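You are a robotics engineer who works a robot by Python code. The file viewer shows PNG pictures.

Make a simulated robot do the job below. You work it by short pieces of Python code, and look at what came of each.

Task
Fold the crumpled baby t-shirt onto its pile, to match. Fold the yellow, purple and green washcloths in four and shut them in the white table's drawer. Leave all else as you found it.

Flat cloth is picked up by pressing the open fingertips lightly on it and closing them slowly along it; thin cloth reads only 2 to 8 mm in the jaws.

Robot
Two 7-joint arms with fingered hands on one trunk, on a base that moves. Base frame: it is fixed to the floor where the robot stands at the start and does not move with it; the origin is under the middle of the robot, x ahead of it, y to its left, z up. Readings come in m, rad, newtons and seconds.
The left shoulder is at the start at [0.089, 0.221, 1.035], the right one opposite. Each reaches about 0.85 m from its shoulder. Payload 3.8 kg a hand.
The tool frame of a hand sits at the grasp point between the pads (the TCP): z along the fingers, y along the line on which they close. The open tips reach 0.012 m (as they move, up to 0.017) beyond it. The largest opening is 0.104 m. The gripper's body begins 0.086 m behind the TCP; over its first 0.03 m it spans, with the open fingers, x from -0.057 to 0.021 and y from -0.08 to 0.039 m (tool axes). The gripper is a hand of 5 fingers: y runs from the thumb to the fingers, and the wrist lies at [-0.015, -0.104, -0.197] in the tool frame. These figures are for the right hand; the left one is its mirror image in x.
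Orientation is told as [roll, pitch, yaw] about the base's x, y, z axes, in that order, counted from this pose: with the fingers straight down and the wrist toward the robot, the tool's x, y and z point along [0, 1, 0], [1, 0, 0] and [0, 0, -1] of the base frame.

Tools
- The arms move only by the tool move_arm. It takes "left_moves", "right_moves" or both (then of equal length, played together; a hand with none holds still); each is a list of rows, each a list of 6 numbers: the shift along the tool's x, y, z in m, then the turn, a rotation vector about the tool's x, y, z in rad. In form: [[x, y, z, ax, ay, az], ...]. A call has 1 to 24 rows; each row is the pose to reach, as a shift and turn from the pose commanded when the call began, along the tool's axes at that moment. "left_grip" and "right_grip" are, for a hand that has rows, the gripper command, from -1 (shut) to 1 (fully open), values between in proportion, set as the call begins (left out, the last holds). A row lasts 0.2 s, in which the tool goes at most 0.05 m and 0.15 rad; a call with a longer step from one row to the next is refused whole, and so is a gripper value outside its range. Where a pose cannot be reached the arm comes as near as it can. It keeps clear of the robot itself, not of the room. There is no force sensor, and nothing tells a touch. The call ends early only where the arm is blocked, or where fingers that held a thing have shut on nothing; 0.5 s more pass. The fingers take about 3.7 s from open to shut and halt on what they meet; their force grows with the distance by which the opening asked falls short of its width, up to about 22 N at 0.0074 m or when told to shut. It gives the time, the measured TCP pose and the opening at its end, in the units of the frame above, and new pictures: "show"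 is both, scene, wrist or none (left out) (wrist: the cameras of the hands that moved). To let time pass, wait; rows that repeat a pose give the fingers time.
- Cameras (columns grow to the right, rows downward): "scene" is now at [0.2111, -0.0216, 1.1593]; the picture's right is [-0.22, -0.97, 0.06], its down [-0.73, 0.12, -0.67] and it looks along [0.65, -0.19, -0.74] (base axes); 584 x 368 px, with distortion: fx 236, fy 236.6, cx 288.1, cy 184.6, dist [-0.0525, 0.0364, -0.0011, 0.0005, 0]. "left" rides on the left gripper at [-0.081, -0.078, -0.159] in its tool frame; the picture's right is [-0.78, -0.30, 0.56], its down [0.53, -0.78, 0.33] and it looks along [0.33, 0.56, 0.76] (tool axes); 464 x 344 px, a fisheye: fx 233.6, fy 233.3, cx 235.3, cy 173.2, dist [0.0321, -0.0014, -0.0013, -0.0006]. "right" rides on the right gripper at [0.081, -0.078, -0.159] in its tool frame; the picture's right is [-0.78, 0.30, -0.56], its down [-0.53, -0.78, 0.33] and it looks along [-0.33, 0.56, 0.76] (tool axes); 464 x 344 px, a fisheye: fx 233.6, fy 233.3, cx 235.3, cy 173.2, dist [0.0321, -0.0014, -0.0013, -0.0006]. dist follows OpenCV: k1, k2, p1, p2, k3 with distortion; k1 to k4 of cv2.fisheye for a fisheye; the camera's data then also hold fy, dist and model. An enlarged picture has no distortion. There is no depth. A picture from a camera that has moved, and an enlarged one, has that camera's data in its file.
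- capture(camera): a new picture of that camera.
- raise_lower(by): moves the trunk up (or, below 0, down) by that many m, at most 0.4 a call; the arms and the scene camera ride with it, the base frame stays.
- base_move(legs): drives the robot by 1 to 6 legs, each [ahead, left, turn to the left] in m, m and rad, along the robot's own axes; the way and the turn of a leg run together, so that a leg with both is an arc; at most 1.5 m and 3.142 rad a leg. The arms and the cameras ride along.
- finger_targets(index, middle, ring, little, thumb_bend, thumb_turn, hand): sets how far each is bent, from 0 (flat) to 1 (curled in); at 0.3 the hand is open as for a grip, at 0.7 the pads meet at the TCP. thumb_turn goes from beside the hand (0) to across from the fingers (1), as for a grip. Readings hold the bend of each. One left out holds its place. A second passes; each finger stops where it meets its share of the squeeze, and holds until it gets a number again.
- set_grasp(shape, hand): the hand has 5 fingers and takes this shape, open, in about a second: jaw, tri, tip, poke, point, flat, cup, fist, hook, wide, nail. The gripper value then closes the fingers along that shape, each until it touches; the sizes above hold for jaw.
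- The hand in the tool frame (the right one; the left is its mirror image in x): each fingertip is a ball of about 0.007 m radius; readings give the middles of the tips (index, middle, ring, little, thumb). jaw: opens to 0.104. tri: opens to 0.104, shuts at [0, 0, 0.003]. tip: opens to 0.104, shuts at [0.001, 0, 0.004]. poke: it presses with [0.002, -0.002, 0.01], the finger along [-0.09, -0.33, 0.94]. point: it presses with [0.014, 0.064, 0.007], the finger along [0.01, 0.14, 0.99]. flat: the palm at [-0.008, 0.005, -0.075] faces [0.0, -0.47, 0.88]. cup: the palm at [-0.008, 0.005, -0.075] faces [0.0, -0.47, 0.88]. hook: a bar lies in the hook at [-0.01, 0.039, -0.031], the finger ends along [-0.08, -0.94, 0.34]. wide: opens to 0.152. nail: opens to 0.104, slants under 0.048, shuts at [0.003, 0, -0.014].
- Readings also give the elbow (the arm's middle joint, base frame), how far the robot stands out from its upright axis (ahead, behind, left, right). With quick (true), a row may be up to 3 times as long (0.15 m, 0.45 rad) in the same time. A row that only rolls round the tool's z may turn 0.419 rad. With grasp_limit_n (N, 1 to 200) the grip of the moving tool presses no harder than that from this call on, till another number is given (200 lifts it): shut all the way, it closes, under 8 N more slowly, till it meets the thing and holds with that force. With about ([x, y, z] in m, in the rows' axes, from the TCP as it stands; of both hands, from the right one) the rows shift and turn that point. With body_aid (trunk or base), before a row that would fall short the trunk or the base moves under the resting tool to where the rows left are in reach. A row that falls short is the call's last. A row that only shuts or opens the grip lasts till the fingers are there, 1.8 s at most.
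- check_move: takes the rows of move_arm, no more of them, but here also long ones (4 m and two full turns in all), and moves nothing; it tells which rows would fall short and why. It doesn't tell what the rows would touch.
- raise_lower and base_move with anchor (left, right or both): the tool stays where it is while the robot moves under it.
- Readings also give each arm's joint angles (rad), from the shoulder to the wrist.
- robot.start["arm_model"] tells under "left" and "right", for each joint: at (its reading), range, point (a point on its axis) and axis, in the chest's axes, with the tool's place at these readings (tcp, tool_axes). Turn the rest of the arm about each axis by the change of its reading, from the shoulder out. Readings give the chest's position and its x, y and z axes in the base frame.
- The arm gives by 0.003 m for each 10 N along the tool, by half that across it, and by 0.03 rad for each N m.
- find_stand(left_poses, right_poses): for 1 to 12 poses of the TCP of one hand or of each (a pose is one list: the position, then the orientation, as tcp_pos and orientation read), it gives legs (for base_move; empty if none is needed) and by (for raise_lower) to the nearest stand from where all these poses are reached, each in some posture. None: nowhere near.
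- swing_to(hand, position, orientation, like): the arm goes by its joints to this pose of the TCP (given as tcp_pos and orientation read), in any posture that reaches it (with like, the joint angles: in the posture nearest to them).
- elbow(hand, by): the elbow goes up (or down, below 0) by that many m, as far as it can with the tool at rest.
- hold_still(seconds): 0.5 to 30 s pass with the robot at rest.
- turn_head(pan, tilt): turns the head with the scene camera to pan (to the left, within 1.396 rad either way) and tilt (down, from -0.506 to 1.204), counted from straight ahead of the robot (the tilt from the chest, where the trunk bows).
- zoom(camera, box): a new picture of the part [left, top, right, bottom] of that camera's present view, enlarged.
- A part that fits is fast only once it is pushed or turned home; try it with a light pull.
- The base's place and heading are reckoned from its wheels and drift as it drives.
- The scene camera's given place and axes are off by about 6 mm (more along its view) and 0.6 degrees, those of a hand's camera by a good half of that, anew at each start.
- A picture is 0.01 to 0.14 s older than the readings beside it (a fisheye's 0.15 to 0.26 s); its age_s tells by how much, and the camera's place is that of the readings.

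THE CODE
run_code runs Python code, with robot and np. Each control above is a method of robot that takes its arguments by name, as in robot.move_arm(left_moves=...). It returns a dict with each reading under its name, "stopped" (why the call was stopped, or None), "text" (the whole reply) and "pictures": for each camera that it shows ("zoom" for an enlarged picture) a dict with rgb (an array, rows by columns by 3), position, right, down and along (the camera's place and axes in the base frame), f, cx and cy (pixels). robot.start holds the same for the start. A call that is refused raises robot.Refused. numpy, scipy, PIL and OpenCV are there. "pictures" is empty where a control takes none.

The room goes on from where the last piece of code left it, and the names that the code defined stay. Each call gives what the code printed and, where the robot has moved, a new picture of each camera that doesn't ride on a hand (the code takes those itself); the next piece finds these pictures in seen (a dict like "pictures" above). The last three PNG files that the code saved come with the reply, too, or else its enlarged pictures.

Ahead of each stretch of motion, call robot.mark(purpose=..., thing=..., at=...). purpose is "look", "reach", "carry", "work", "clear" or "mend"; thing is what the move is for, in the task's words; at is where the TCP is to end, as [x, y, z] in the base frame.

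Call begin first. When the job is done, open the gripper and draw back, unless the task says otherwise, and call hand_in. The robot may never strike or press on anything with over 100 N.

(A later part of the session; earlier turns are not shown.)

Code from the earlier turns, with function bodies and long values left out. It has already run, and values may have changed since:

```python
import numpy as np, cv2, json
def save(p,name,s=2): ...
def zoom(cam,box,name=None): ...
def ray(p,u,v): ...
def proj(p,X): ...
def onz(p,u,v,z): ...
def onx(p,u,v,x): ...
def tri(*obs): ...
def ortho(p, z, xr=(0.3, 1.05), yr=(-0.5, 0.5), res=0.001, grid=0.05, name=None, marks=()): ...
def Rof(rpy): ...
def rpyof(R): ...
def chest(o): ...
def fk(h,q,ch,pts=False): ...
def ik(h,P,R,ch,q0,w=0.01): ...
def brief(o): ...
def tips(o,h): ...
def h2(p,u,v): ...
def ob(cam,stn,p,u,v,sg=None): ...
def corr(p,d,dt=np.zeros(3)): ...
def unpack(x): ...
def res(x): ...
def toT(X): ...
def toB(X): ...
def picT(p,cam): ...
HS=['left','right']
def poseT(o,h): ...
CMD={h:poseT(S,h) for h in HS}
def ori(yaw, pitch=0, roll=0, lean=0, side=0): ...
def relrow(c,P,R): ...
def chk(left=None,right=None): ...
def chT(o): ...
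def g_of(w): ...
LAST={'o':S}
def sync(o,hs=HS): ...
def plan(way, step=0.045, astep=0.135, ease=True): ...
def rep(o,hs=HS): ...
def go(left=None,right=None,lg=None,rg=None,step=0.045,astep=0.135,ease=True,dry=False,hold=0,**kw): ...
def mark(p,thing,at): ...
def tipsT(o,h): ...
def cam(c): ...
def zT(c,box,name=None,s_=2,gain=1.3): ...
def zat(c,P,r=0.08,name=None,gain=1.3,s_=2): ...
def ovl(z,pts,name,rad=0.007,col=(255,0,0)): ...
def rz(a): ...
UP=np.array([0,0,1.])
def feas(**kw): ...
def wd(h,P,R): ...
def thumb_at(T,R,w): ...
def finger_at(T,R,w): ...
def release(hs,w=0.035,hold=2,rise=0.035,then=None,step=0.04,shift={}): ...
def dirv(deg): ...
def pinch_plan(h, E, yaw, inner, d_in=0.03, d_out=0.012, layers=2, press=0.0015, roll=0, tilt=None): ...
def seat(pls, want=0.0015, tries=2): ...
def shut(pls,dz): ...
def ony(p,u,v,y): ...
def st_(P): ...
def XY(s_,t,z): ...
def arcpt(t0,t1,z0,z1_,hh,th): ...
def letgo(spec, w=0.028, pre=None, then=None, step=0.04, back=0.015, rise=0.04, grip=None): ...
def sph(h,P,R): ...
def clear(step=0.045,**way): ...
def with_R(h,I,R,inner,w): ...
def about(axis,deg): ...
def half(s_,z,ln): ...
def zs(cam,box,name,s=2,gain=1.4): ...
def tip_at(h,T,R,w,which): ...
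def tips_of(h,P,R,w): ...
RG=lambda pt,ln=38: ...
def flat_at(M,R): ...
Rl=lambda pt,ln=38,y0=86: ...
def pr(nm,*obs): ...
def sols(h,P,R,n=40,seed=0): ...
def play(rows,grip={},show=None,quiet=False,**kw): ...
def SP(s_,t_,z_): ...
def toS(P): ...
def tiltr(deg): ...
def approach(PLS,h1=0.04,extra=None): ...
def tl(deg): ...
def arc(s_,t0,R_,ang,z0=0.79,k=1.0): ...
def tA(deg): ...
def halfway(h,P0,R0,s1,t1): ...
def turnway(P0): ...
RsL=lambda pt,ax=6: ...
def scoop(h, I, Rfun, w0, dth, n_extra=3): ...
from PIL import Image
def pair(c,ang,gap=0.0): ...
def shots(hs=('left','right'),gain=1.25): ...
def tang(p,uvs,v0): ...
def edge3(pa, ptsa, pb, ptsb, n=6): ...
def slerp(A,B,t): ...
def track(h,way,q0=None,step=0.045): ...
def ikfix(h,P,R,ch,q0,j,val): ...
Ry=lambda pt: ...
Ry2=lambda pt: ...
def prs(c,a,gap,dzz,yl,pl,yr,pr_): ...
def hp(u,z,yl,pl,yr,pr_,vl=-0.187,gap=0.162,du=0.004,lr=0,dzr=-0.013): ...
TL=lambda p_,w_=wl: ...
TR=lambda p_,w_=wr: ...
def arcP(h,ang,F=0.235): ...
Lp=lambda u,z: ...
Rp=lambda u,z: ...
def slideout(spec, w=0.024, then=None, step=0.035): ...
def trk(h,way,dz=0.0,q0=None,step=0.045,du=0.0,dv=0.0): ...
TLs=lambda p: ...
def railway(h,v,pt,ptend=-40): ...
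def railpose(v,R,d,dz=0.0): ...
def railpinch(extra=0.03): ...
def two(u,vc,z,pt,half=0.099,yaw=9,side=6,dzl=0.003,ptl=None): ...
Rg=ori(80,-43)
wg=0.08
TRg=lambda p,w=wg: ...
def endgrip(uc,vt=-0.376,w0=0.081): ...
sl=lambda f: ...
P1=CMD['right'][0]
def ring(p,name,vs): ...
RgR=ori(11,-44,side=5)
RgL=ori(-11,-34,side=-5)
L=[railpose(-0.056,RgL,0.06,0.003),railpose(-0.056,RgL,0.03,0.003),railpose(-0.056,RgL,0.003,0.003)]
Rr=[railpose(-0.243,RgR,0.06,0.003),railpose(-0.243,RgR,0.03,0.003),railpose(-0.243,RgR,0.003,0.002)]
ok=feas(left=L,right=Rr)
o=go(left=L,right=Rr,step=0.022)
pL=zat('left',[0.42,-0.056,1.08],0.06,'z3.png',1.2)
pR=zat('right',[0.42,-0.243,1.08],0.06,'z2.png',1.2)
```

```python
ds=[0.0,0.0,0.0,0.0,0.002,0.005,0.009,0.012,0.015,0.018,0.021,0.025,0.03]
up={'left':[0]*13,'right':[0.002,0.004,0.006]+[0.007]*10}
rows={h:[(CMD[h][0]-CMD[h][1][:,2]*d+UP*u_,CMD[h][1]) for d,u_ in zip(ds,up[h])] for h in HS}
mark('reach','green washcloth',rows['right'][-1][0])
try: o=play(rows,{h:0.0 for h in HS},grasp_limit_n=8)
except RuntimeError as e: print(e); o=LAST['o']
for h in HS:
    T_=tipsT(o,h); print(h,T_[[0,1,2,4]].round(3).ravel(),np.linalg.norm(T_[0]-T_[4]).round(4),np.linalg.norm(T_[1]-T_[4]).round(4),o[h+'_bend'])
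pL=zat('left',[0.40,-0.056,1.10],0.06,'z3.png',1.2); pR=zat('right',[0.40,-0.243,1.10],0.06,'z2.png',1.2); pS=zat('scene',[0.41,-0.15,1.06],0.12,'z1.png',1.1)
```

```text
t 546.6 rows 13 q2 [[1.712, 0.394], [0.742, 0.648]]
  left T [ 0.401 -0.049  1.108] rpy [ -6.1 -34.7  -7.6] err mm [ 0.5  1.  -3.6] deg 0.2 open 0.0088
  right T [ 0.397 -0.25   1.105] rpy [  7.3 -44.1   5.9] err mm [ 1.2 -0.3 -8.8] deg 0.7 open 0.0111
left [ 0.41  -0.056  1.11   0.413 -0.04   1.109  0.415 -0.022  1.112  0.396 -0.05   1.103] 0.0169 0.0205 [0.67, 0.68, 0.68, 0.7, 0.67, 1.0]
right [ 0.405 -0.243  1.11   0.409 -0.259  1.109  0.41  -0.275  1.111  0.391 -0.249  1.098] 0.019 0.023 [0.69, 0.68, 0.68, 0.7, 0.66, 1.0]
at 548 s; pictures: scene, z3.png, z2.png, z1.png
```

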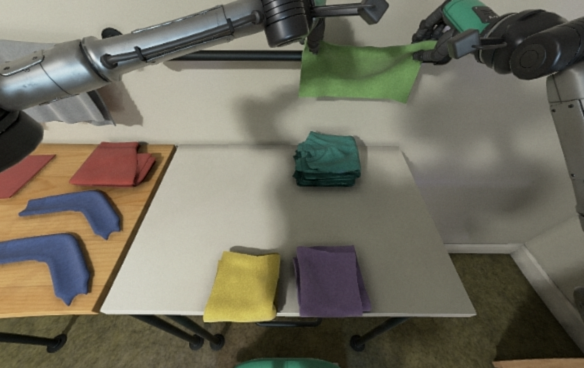

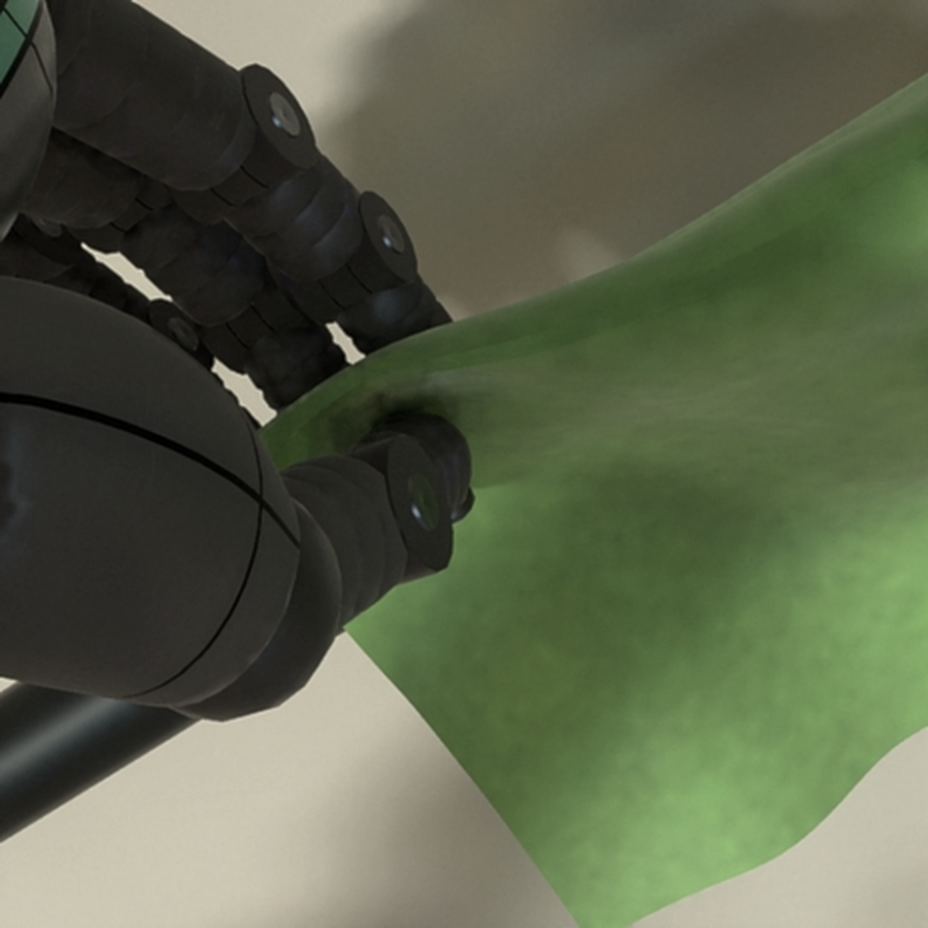

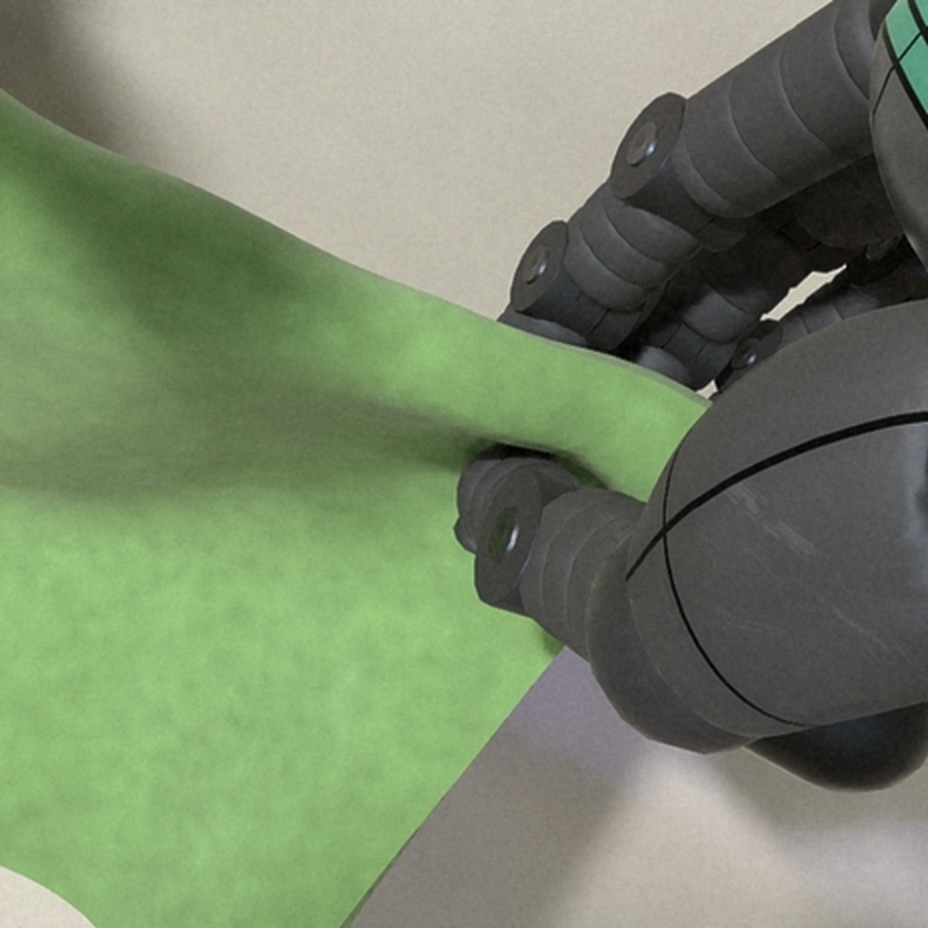

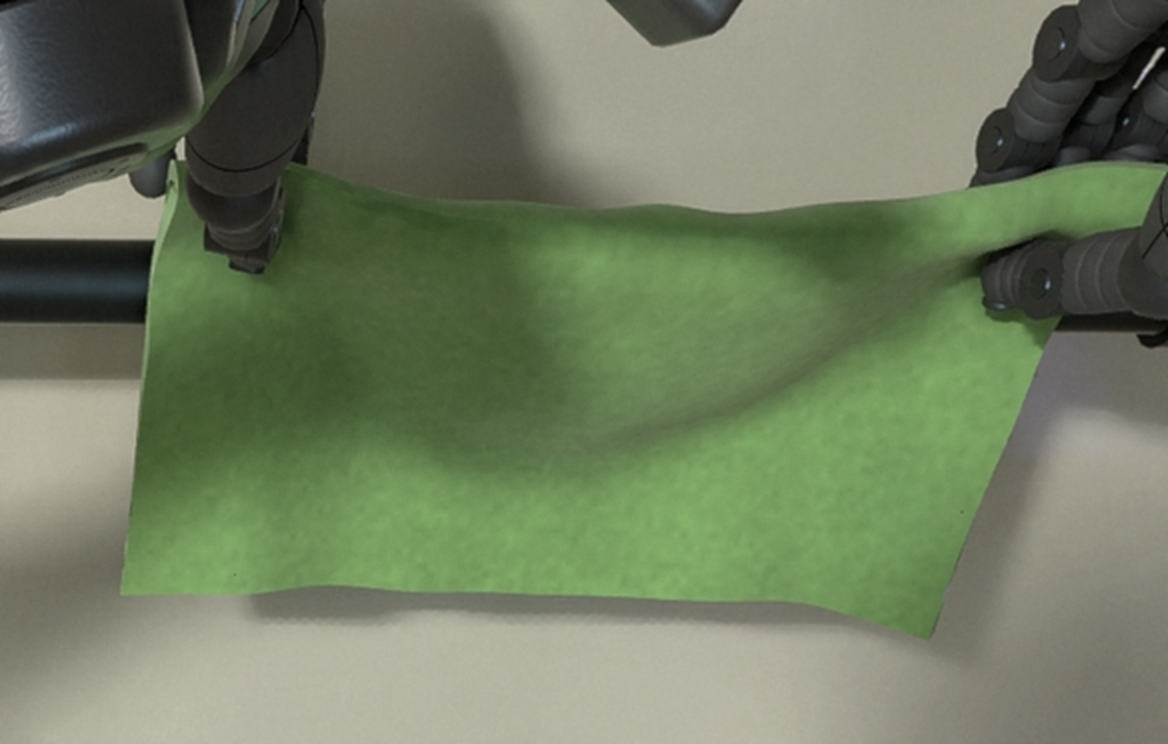

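```python
def two2(u,vc,z,pt,half=0.1015,yaw=10,side=5,dzr=0.007,dzl=0.003,ptl=None):
    return (np.array([u,vc+half,z+dzl]),ori(-yaw,pt if ptl is None else ptl,side=-side)),(np.array([u,vc-half,z+dzr]),ori(yaw,pt,side=side))
W=[two2(0.398,-0.15,1.155,-36,ptl=-30),two2(0.39,-0.15,1.205,-30,ptl=-28),two2(0.34,-0.165,1.205,-22),two2(0.30,-0.21,1.10,-14,side=4,dzr=0.005)]
WL=[two2(0.275,-0.25,0.99,-15,side=3,dzr=0.003),two2(0.268,-0.2655,0.912,-18,yaw=11,side=2,dzr=0.001),two2(0.252,-0.2655,0.876,-22,yaw=12,side=1,dzr=0.001),two2(0.215,-0.2655,0.844,-28,yaw=12,side=0,dzr=0.001),two2(0.18,-0.2655,0.82,-34,yaw=12,side=0,dzr=0.001),two2(0.155,-0.2655,0.806,-38,yaw=12,side=0,dzr=0.001)]
L=[w[0] for w in W+WL]; Rr=[w[1] for w in W+WL]
ok=feas(left=L,right=Rr); clear(left=L,right=Rr)
for h,w in (('left',L),('right',Rr)):
    t=trk(h,w); print(h,t[:,7].max().round(4),t[:,8].max().round(3),'qmin',t[:,:7].min(0).round(2),'qmax',t[:,:7].max(0).round(2))
assert ok
mark('carry','green washcloth',Rr[-1][0])
o=go(left=L[:4],right=Rr[:4],step=0.035)
shots(); pS=zat('scene',[0.30,-0.21,1.04],0.12,'z1.png',1.1)
```

```text
hands 0.043 9 [5, 5] rail/cloths (0.028, 0, 0) table (0.014, 15, 15) rows 16
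left 0.0 0.0 qmin [ 1.32 -0.04 -2.06  1.45 -0.18 -1.65  1.06] qmax [ 1.92  0.37 -1.26  1.74  0.9  -1.12  1.96]
right 0.0 0.0 qmin [-0.46  0.25 -0.28  1.66  0.65 -1.61 -1.06] qmax [ 1.26  0.83  0.53  2.09  1.48 -0.61  0.29]
t 550.5 rows 10 q2 [[1.817, 0.218], [0.881, 0.834]]
  left T [ 0.3   -0.108  1.1  ] rpy [ -4.1 -14.6  -8.9] err mm [ 0.3  0.9 -2.6] deg 0.1 open 0.0029
  right T [ 0.301 -0.312  1.097] rpy [  4.3 -14.2   8.7] err mm [ 1.2 -0.1 -8.3] deg 0.5 open 0.0111
at 551 s; pictures: scene, left.png, right.png, z1.png
```

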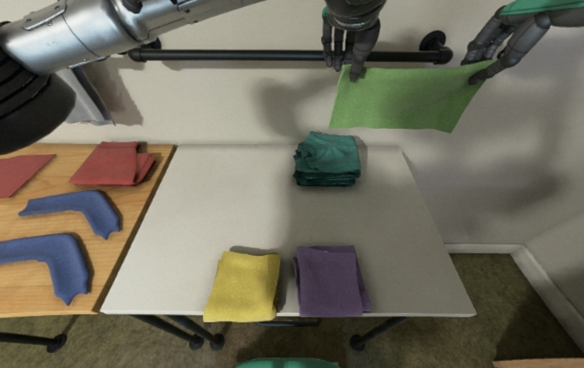

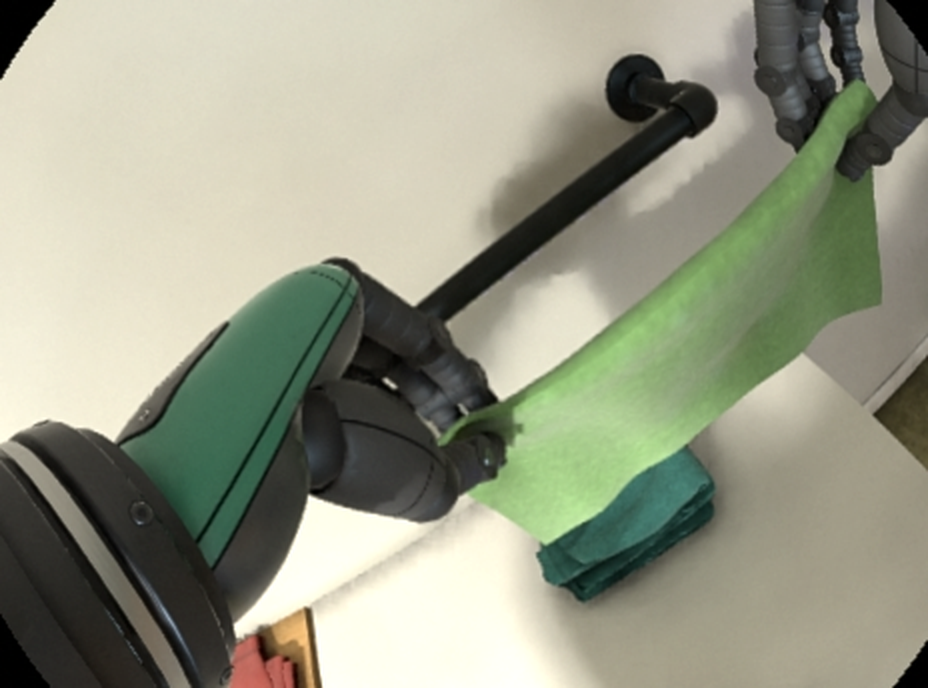

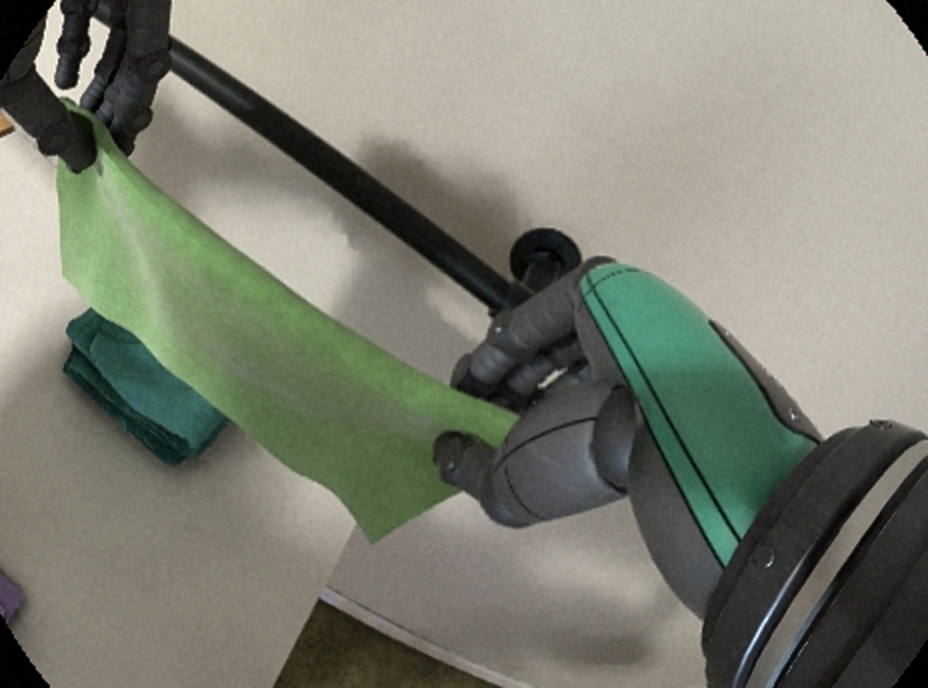

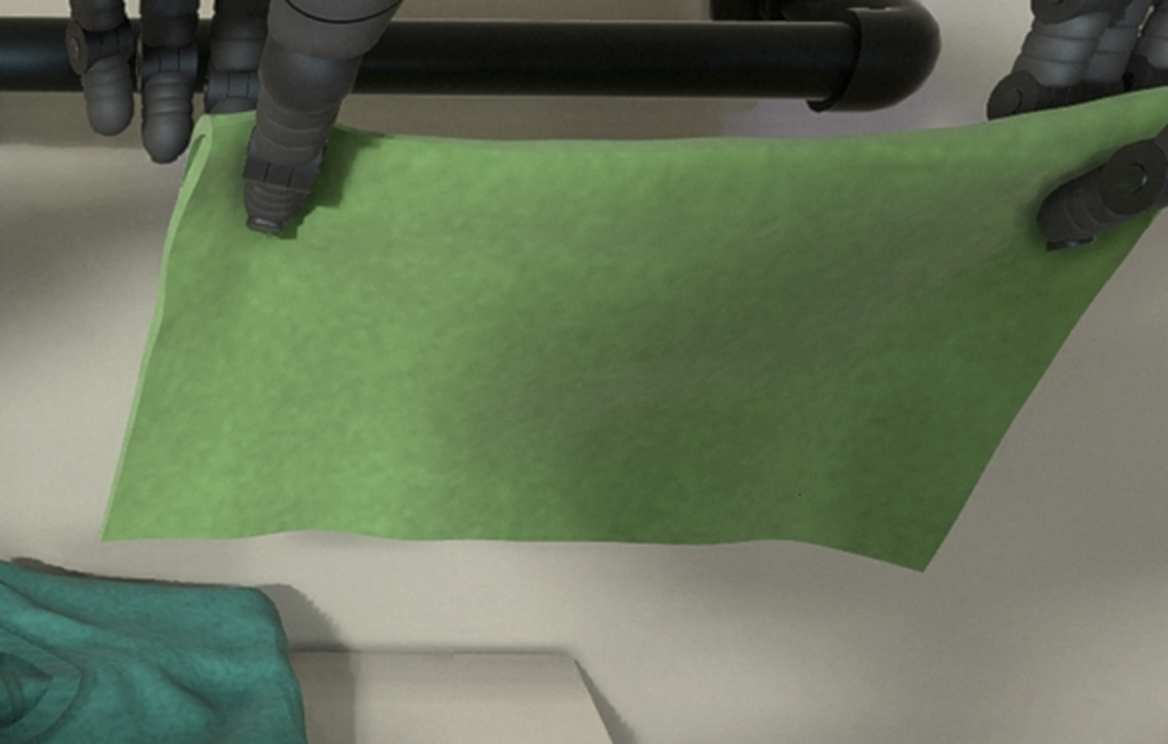

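```python
CMD['right']=(CMD['right'][0]+np.array([0.001,0,-0.007]),CMD['right'][1])
k=dict(half=0.1005,dzr=0.0); vc=-0.2655
WL=[two2(0.275,-0.25,0.99,-15,side=3,**k),two2(0.268,vc,0.915,-18,yaw=11,side=2,**k),two2(0.252,vc,0.88,-22,yaw=12,side=1,**k),two2(0.215,vc,0.846,-28,yaw=12,side=0,**k),two2(0.18,vc,0.821,-34,yaw=12,side=0,**k),two2(0.153,vc,0.807,-38,yaw=12,side=0,**k)]
L=[w[0] for w in WL]; Rr=[w[1] for w in WL]; assert feas(left=L,right=Rr)
mark('carry','green washcloth',Rr[-1][0])
r1=plan({'left':L[:2],'right':Rr[:2]},0.035,ease=False); CM=dict(CMD); CMD['left']=L[1]; CMD['right']=Rr[1]
r2=plan({'left':L[2:],'right':Rr[2:]},0.02,ease=False); CMD.update(CM)
o=play({h:r1[h]+r2[h] for h in HS})
shots(); pS=zat('scene',[0.19,-0.27,0.79],0.13,'z1.png',1.2)
```

```text
t 554.8 rows 15 q2 [[1.264, -0.014], [-0.564, 0.386]]
  left T [ 0.152 -0.165  0.808] rpy [ -0.5 -37.8 -11.7] err mm [-0.9  0.2 -1.5] deg 0.5 open 0.0034
  right T [ 0.149 -0.365  0.808] rpy [  0.4 -37.3  11.6] err mm [-3.7  0.5  0.7] deg 0.8 open 0.0109
at 555 s; pictures: scene, left.png, right.png, z1.png
```

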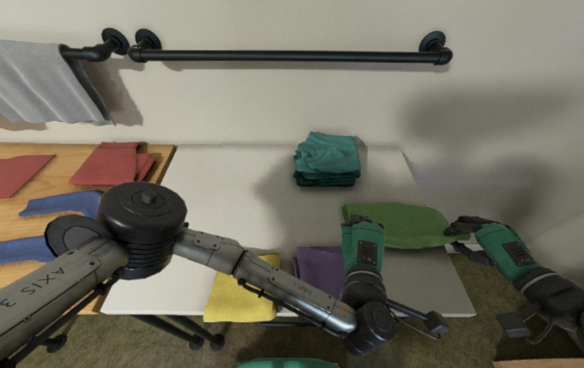

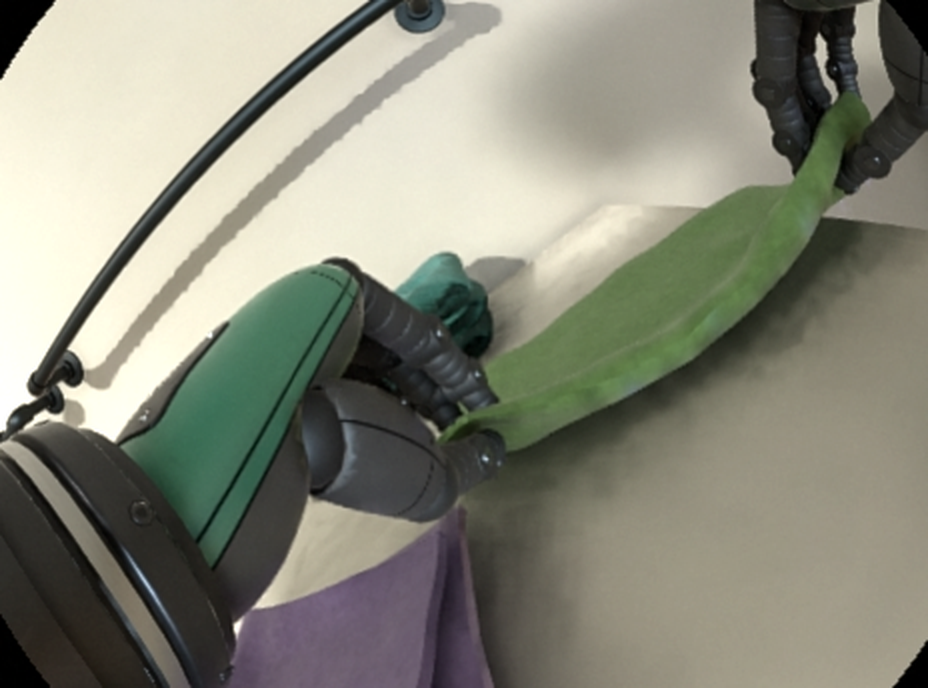

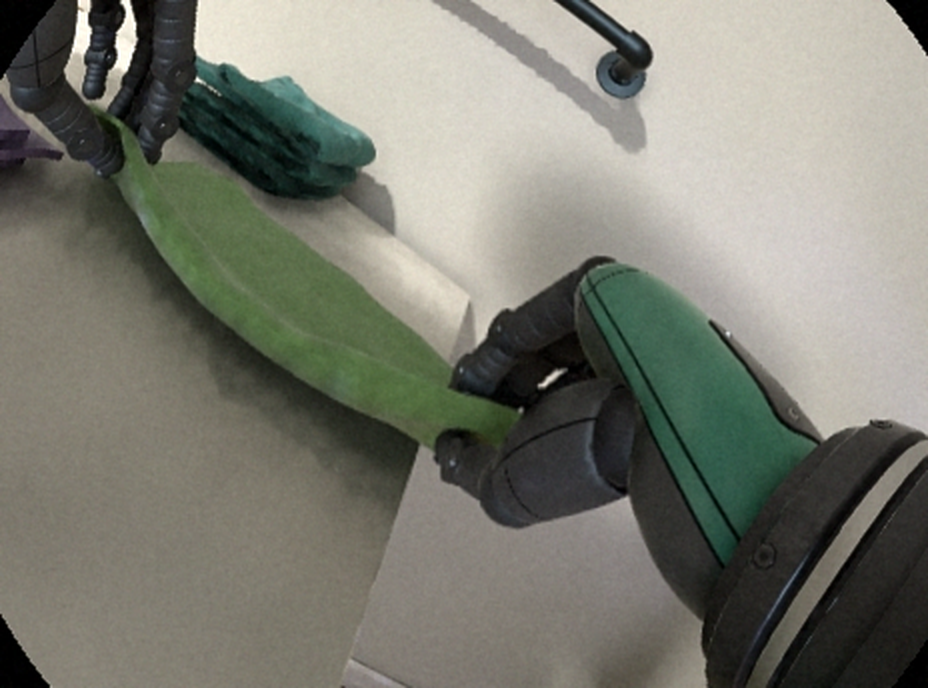

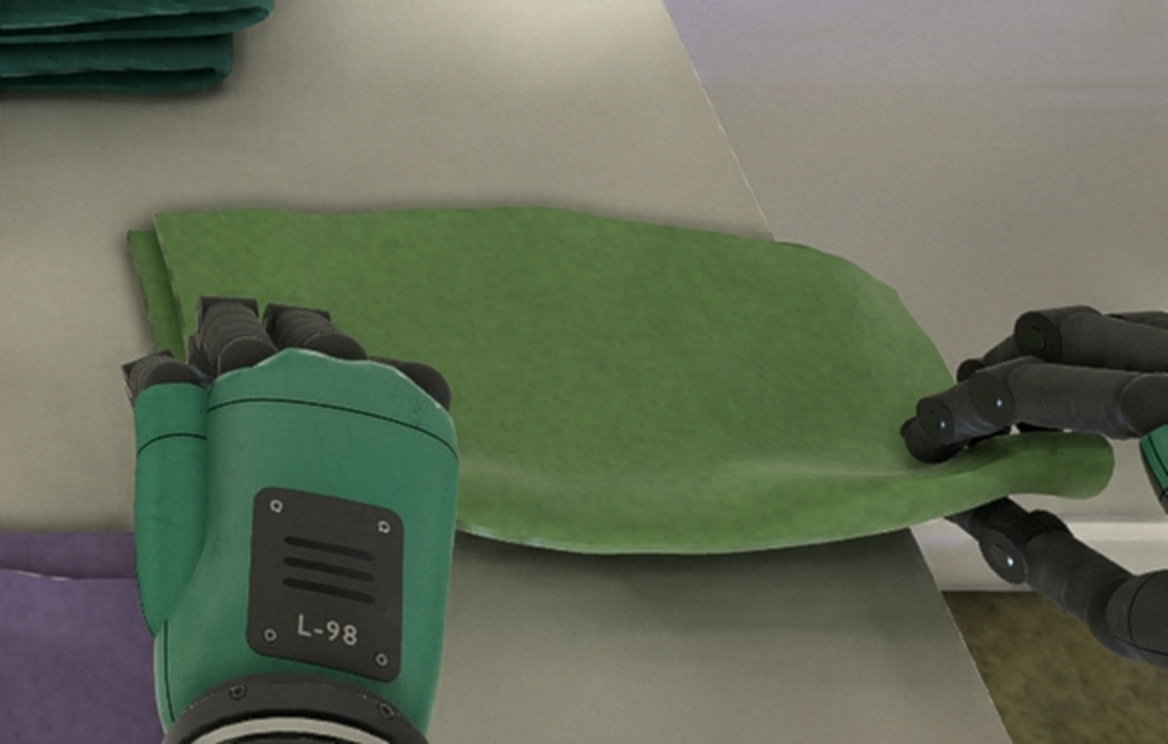

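```python
thenL=[(np.array([0.16,-0.05,0.885]),ori(-25,-25)),(np.array([0.22,0.07,0.89]),ori(-42,-16))]
thenR=[(np.array([0.16,-0.447,0.80]),ori(48,-41)),TRg([0.175,-0.44,0.748])]
mark('clear','green washcloth',thenL[-1][0])
o=slideout({'left':[(-0.004,0,-0.002),(-0.014,-0.001,-0.003),(-0.028,-0.002,-0.001),(-0.04,-0.001,0.01),(-0.044,0.008,0.028),(-0.036,0.028,0.048)],
            'right':[(-0.004,-0.001,-0.002),(-0.015,-0.008,-0.003),(-0.028,-0.022,-0.003),(-0.033,-0.044,-0.003),(-0.028,-0.064,-0.003),(-0.016,-0.078,-0.003)]})
pRa=zat('right',[0.18,-0.38,0.775],0.08,'z3.png',1.5)
assert feas(left=thenL,right=thenR)
mark('reach','green washcloth',[0.18,-0.365,0.80])
o=go(left=thenL,right=thenR,rg=wg,step=0.03,astep=0.11)
pRb=zat('right',[0.18,-0.38,0.775],0.075,'z2.png',1.6); pS=zat('scene',[0.19,-0.27,0.79],0.13,'z1.png',1.2)
```

```text
t 557.2 rows 9 q2 [[1.166, 0.131], [-0.504, 0.428]]
  left T [ 0.126 -0.139  0.863] rpy [ -0.5 -37.7 -11.8] err mm [-0.5  0.2 -2. ] deg 0.5 open 0.0238
  right T [ 0.143 -0.442  0.812] rpy [  0.5 -37.4  11.7] err mm [-3.3  0.4  1. ] deg 0.7 open 0.0216
t 560.2 rows 12 q2 [[1.707, 1.052], [0.696, 0.738]]
  left T [0.22  0.07  0.887] rpy [ -0.3 -16.  -42. ] err mm [-0.1  0.1 -2.9] deg 0.3 open 0.0238
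  right T [ 0.177 -0.408  0.782] rpy [  1.  -42.9  79.4] err mm [-3.6  0.2 -0.3] deg 0.8 open 0.0783
at 560 s; pictures: scene, z3.png, z2.png, z1.png
```

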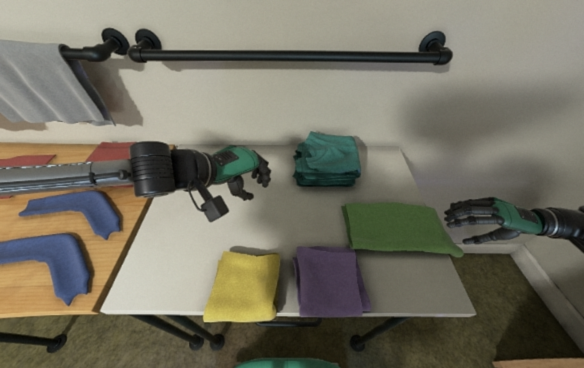

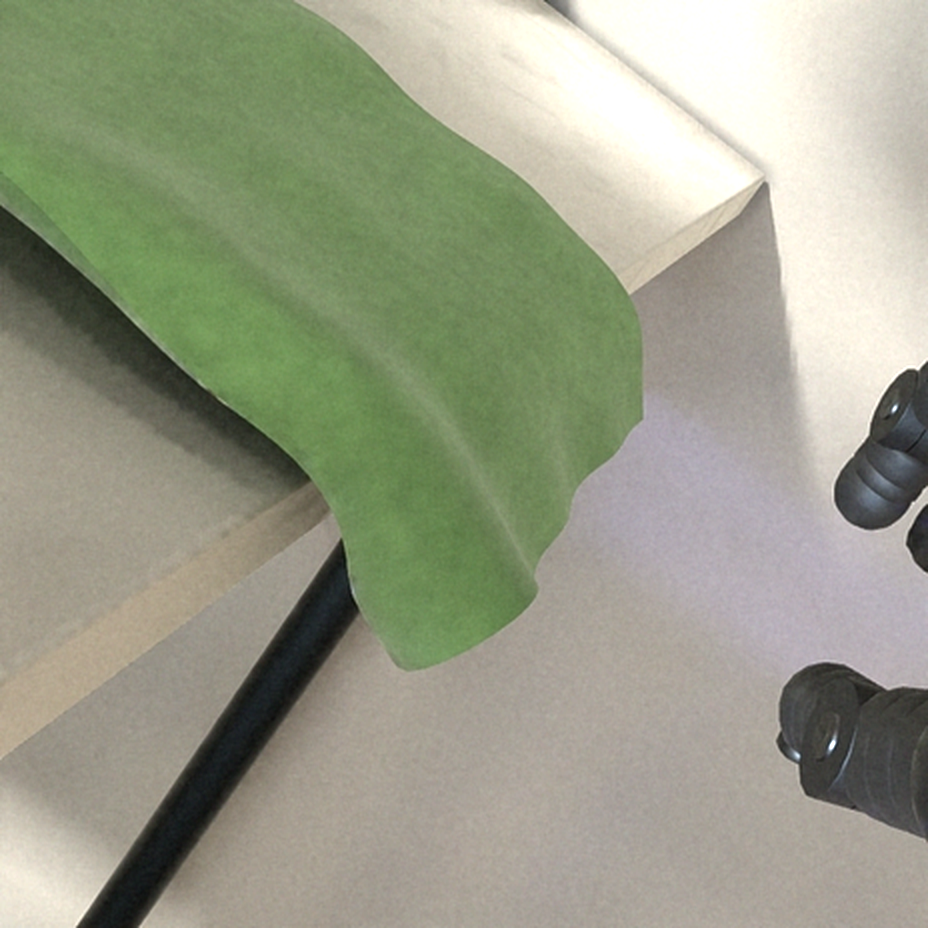

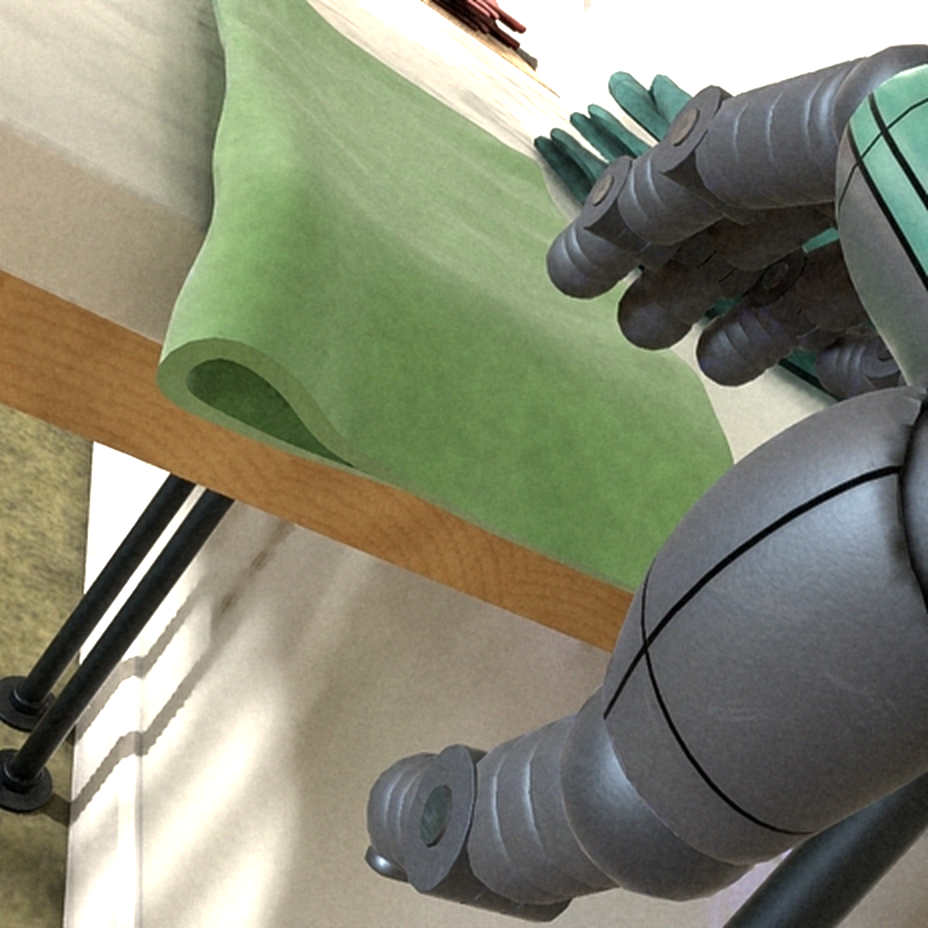

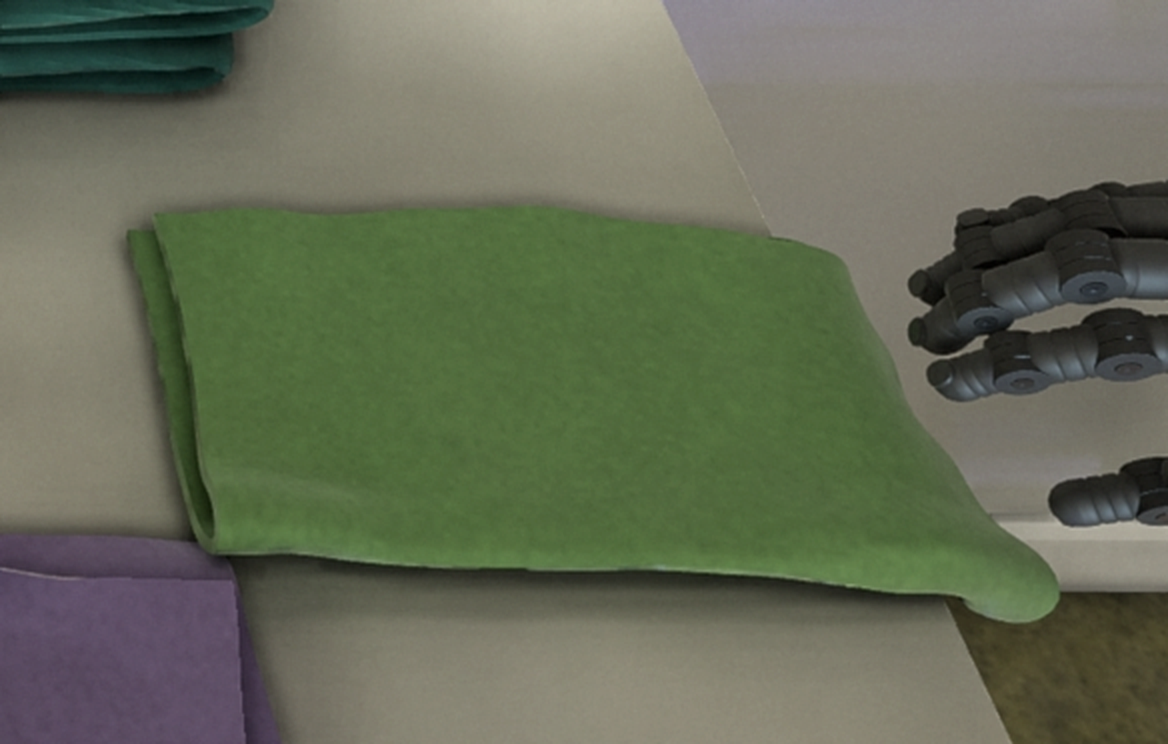

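```python
edge3(pRb,[(200,342),(270,360),(340,440),(420,498),(520,545),(625,588)],pRa,[(405,668),(470,645),(535,595),(548,555),(575,495),(610,460),(642,420)])
print([onz(pS,*q).round(3) for q in [(155,214,0.791),(129,232,0.787),(213,552,0.793),(780,238,0.791),(945,595,0.79)]])
def endgrip(uc,vt=-0.376,w0=0.079):
    ws=[w0-0.0056*i for i in range(1,16)]
    kw_=[0.0,0.006,0.012,0.02,0.03,0.05,0.065,0.081]; kz=[0.797,0.793,0.785,0.780,0.776,0.767,0.758,0.746]
    return [(tip_at('right',[uc,vt,np.interp(w,kw_,kz)],Rg,max(w,0.006),'thumb'),Rg) for w in ws]
Rr=[TRg([0.176,-0.405,0.7455]),TRg([0.177,-0.377,0.7455])]
rows=endgrip(0.177); assert feas(right=Rr+rows[::3])
mark('reach','green washcloth',rows[-1][0])
o=go(right=Rr,step=0.02)
o=play({'right':rows},{'right':0.0})
T_=tipsT(o,'right'); print(T_.round(3),np.linalg.norm(T_[0]-T_[4]),np.linalg.norm(T_[1]-T_[4]))
pR=zat('right',[0.17,-0.36,0.79],0.075,'z2.png',1.5); pS=zat('scene',[0.19,-0.27,0.79],0.13,'z1.png',1.2)
```

```text
[ 0.123 -0.394  0.774] [0. 0.]
   [ 0.132 -0.396  0.777] [0.1 0.1]
   [ 0.149 -0.397  0.77 ] [0. 0.]
   [ 0.168 -0.394  0.766] [0. 0.]
   [ 0.193 -0.391  0.764] [0. 0.]
   [ 0.218 -0.392  0.765] [0. 0.]
[array([ 0.251, -0.142,  0.791]), array([ 0.246, -0.133,  0.787]), array([ 0.126, -0.14 ,  0.793]), array([ 0.242, -0.352,  0.791]), array([ 0.116, -0.352,  0.79 ])]
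t 561.6 rows 5 q2 [[0.407, 0.698]]
  right T [ 0.179 -0.344  0.781] rpy [  1.1 -43.   79.2] err mm [-4.   0.5  0.9] deg 0.8 open 0.0783
t 565.2 rows 15 q2 [[0.419, 0.747]]
  right T [ 0.175 -0.37   0.807] rpy [  1.1 -42.9  79.2] err mm [-3.2  0.2  0.2] deg 0.8 open 0.0
[[ 0.17  -0.362  0.807]
 [ 0.188 -0.366  0.806]
 [ 0.201 -0.375  0.807]
 [ 0.222 -0.355  0.845]
 [ 0.175 -0.377  0.795]] 0.01999249859322247 0.020618923347255645
at 566 s; pictures: scene, z2.png, z1.png
```

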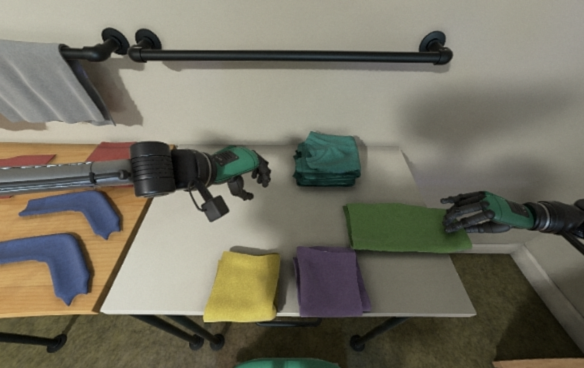

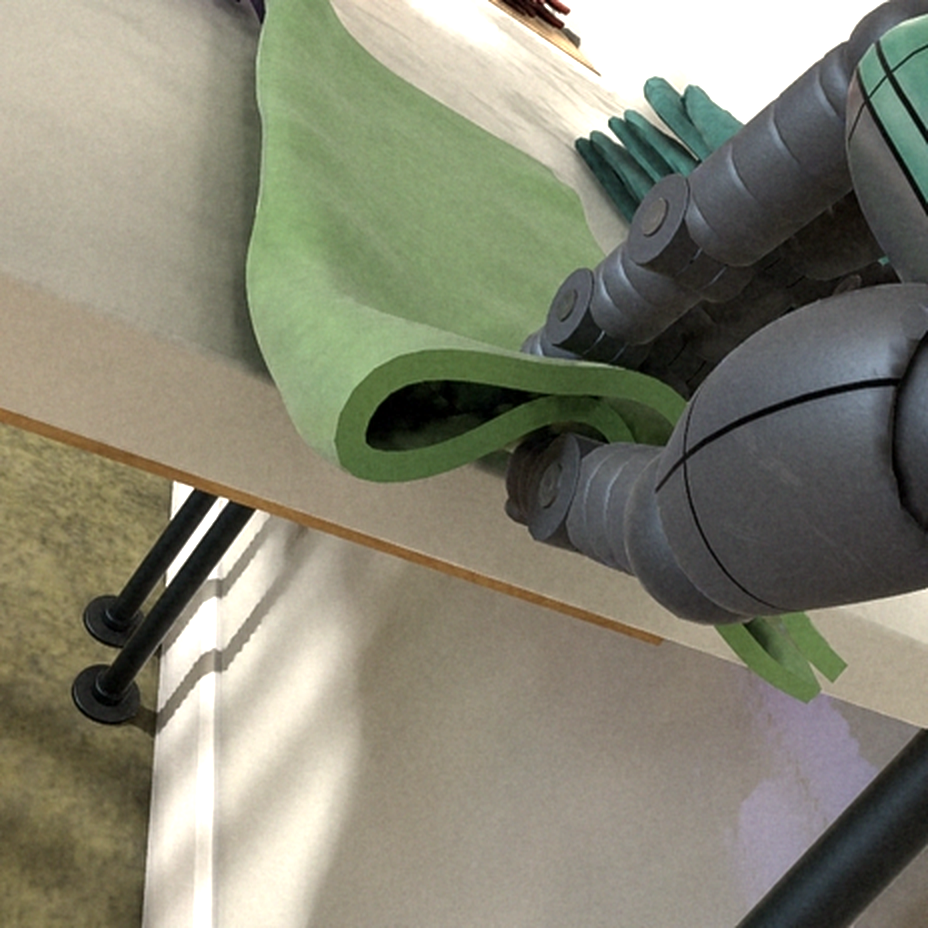

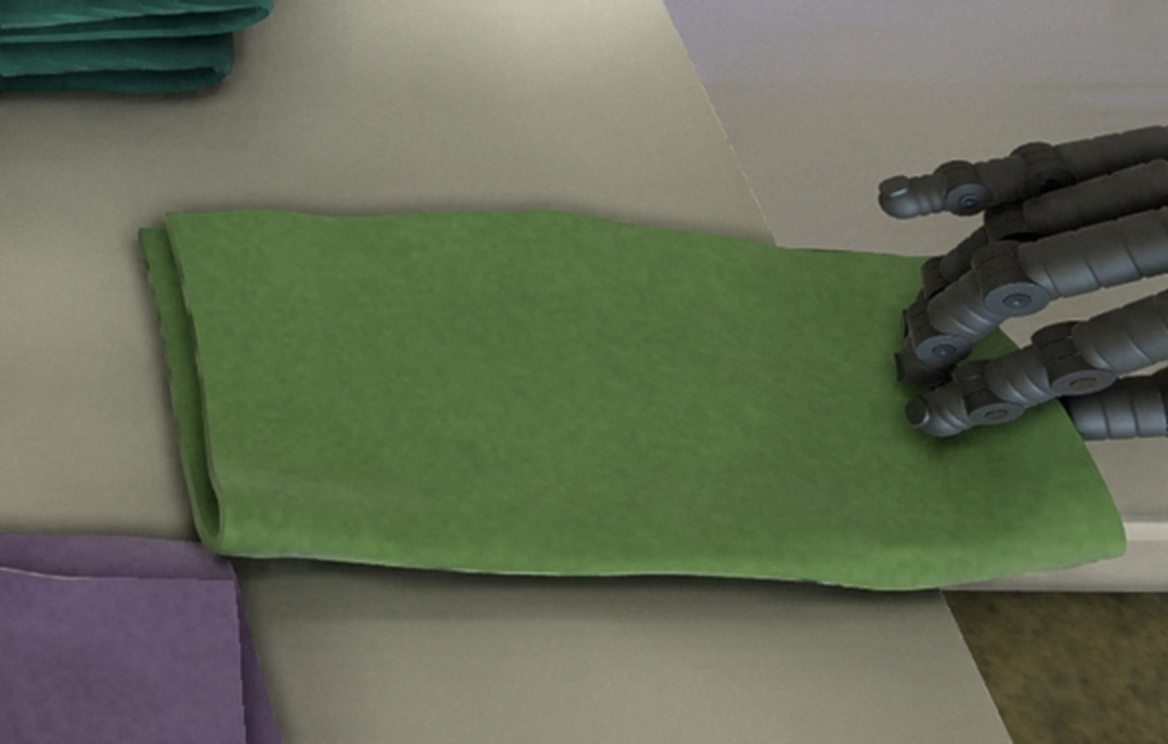

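```python
R3=[(np.array([0.178,-0.388,0.809]),ori(80,-42)),(np.array([0.179,-0.362,0.858]),ori(80,-30)),(np.array([0.182,-0.303,0.895]),ori(80,-5)),(np.array([0.184,-0.29,0.878]),ori(80,6)),(np.array([0.185,-0.262,0.853]),ori(81,20)),(np.array([0.186,-0.228,0.839]),ori(82,30))]
ok=feas(right=R3); print(ok,trk('right',R3)[-1]); assert ok
mark('work','green washcloth',R3[-1][0])
r1=plan({'right':R3[:1]},0.01,ease=False)['right']; CM=CMD['right']; CMD['right']=R3[0]
r2=plan({'right':R3[1:]},0.024,0.1,ease=False)['right']; CMD['right']=CM
o=play({'right':r1+r2})
shots(); pS=zat('scene',[0.18,-0.23,0.81],0.12,'z1.png',1.3)
```

```text
True [ 0.765  0.727 -0.635  1.837  1.048 -1.792 -0.725  0.     0.   ]
t 569.0 rows 15 q2 [[0.796, 0.759]]
  right T [ 0.183 -0.228  0.839] rpy [ 0.6 30.2 82.3] err mm [-2.8  0.2  0.4] deg 0.5 open 0.0
at 569 s; pictures: scene, left.png, right.png, z1.png
```

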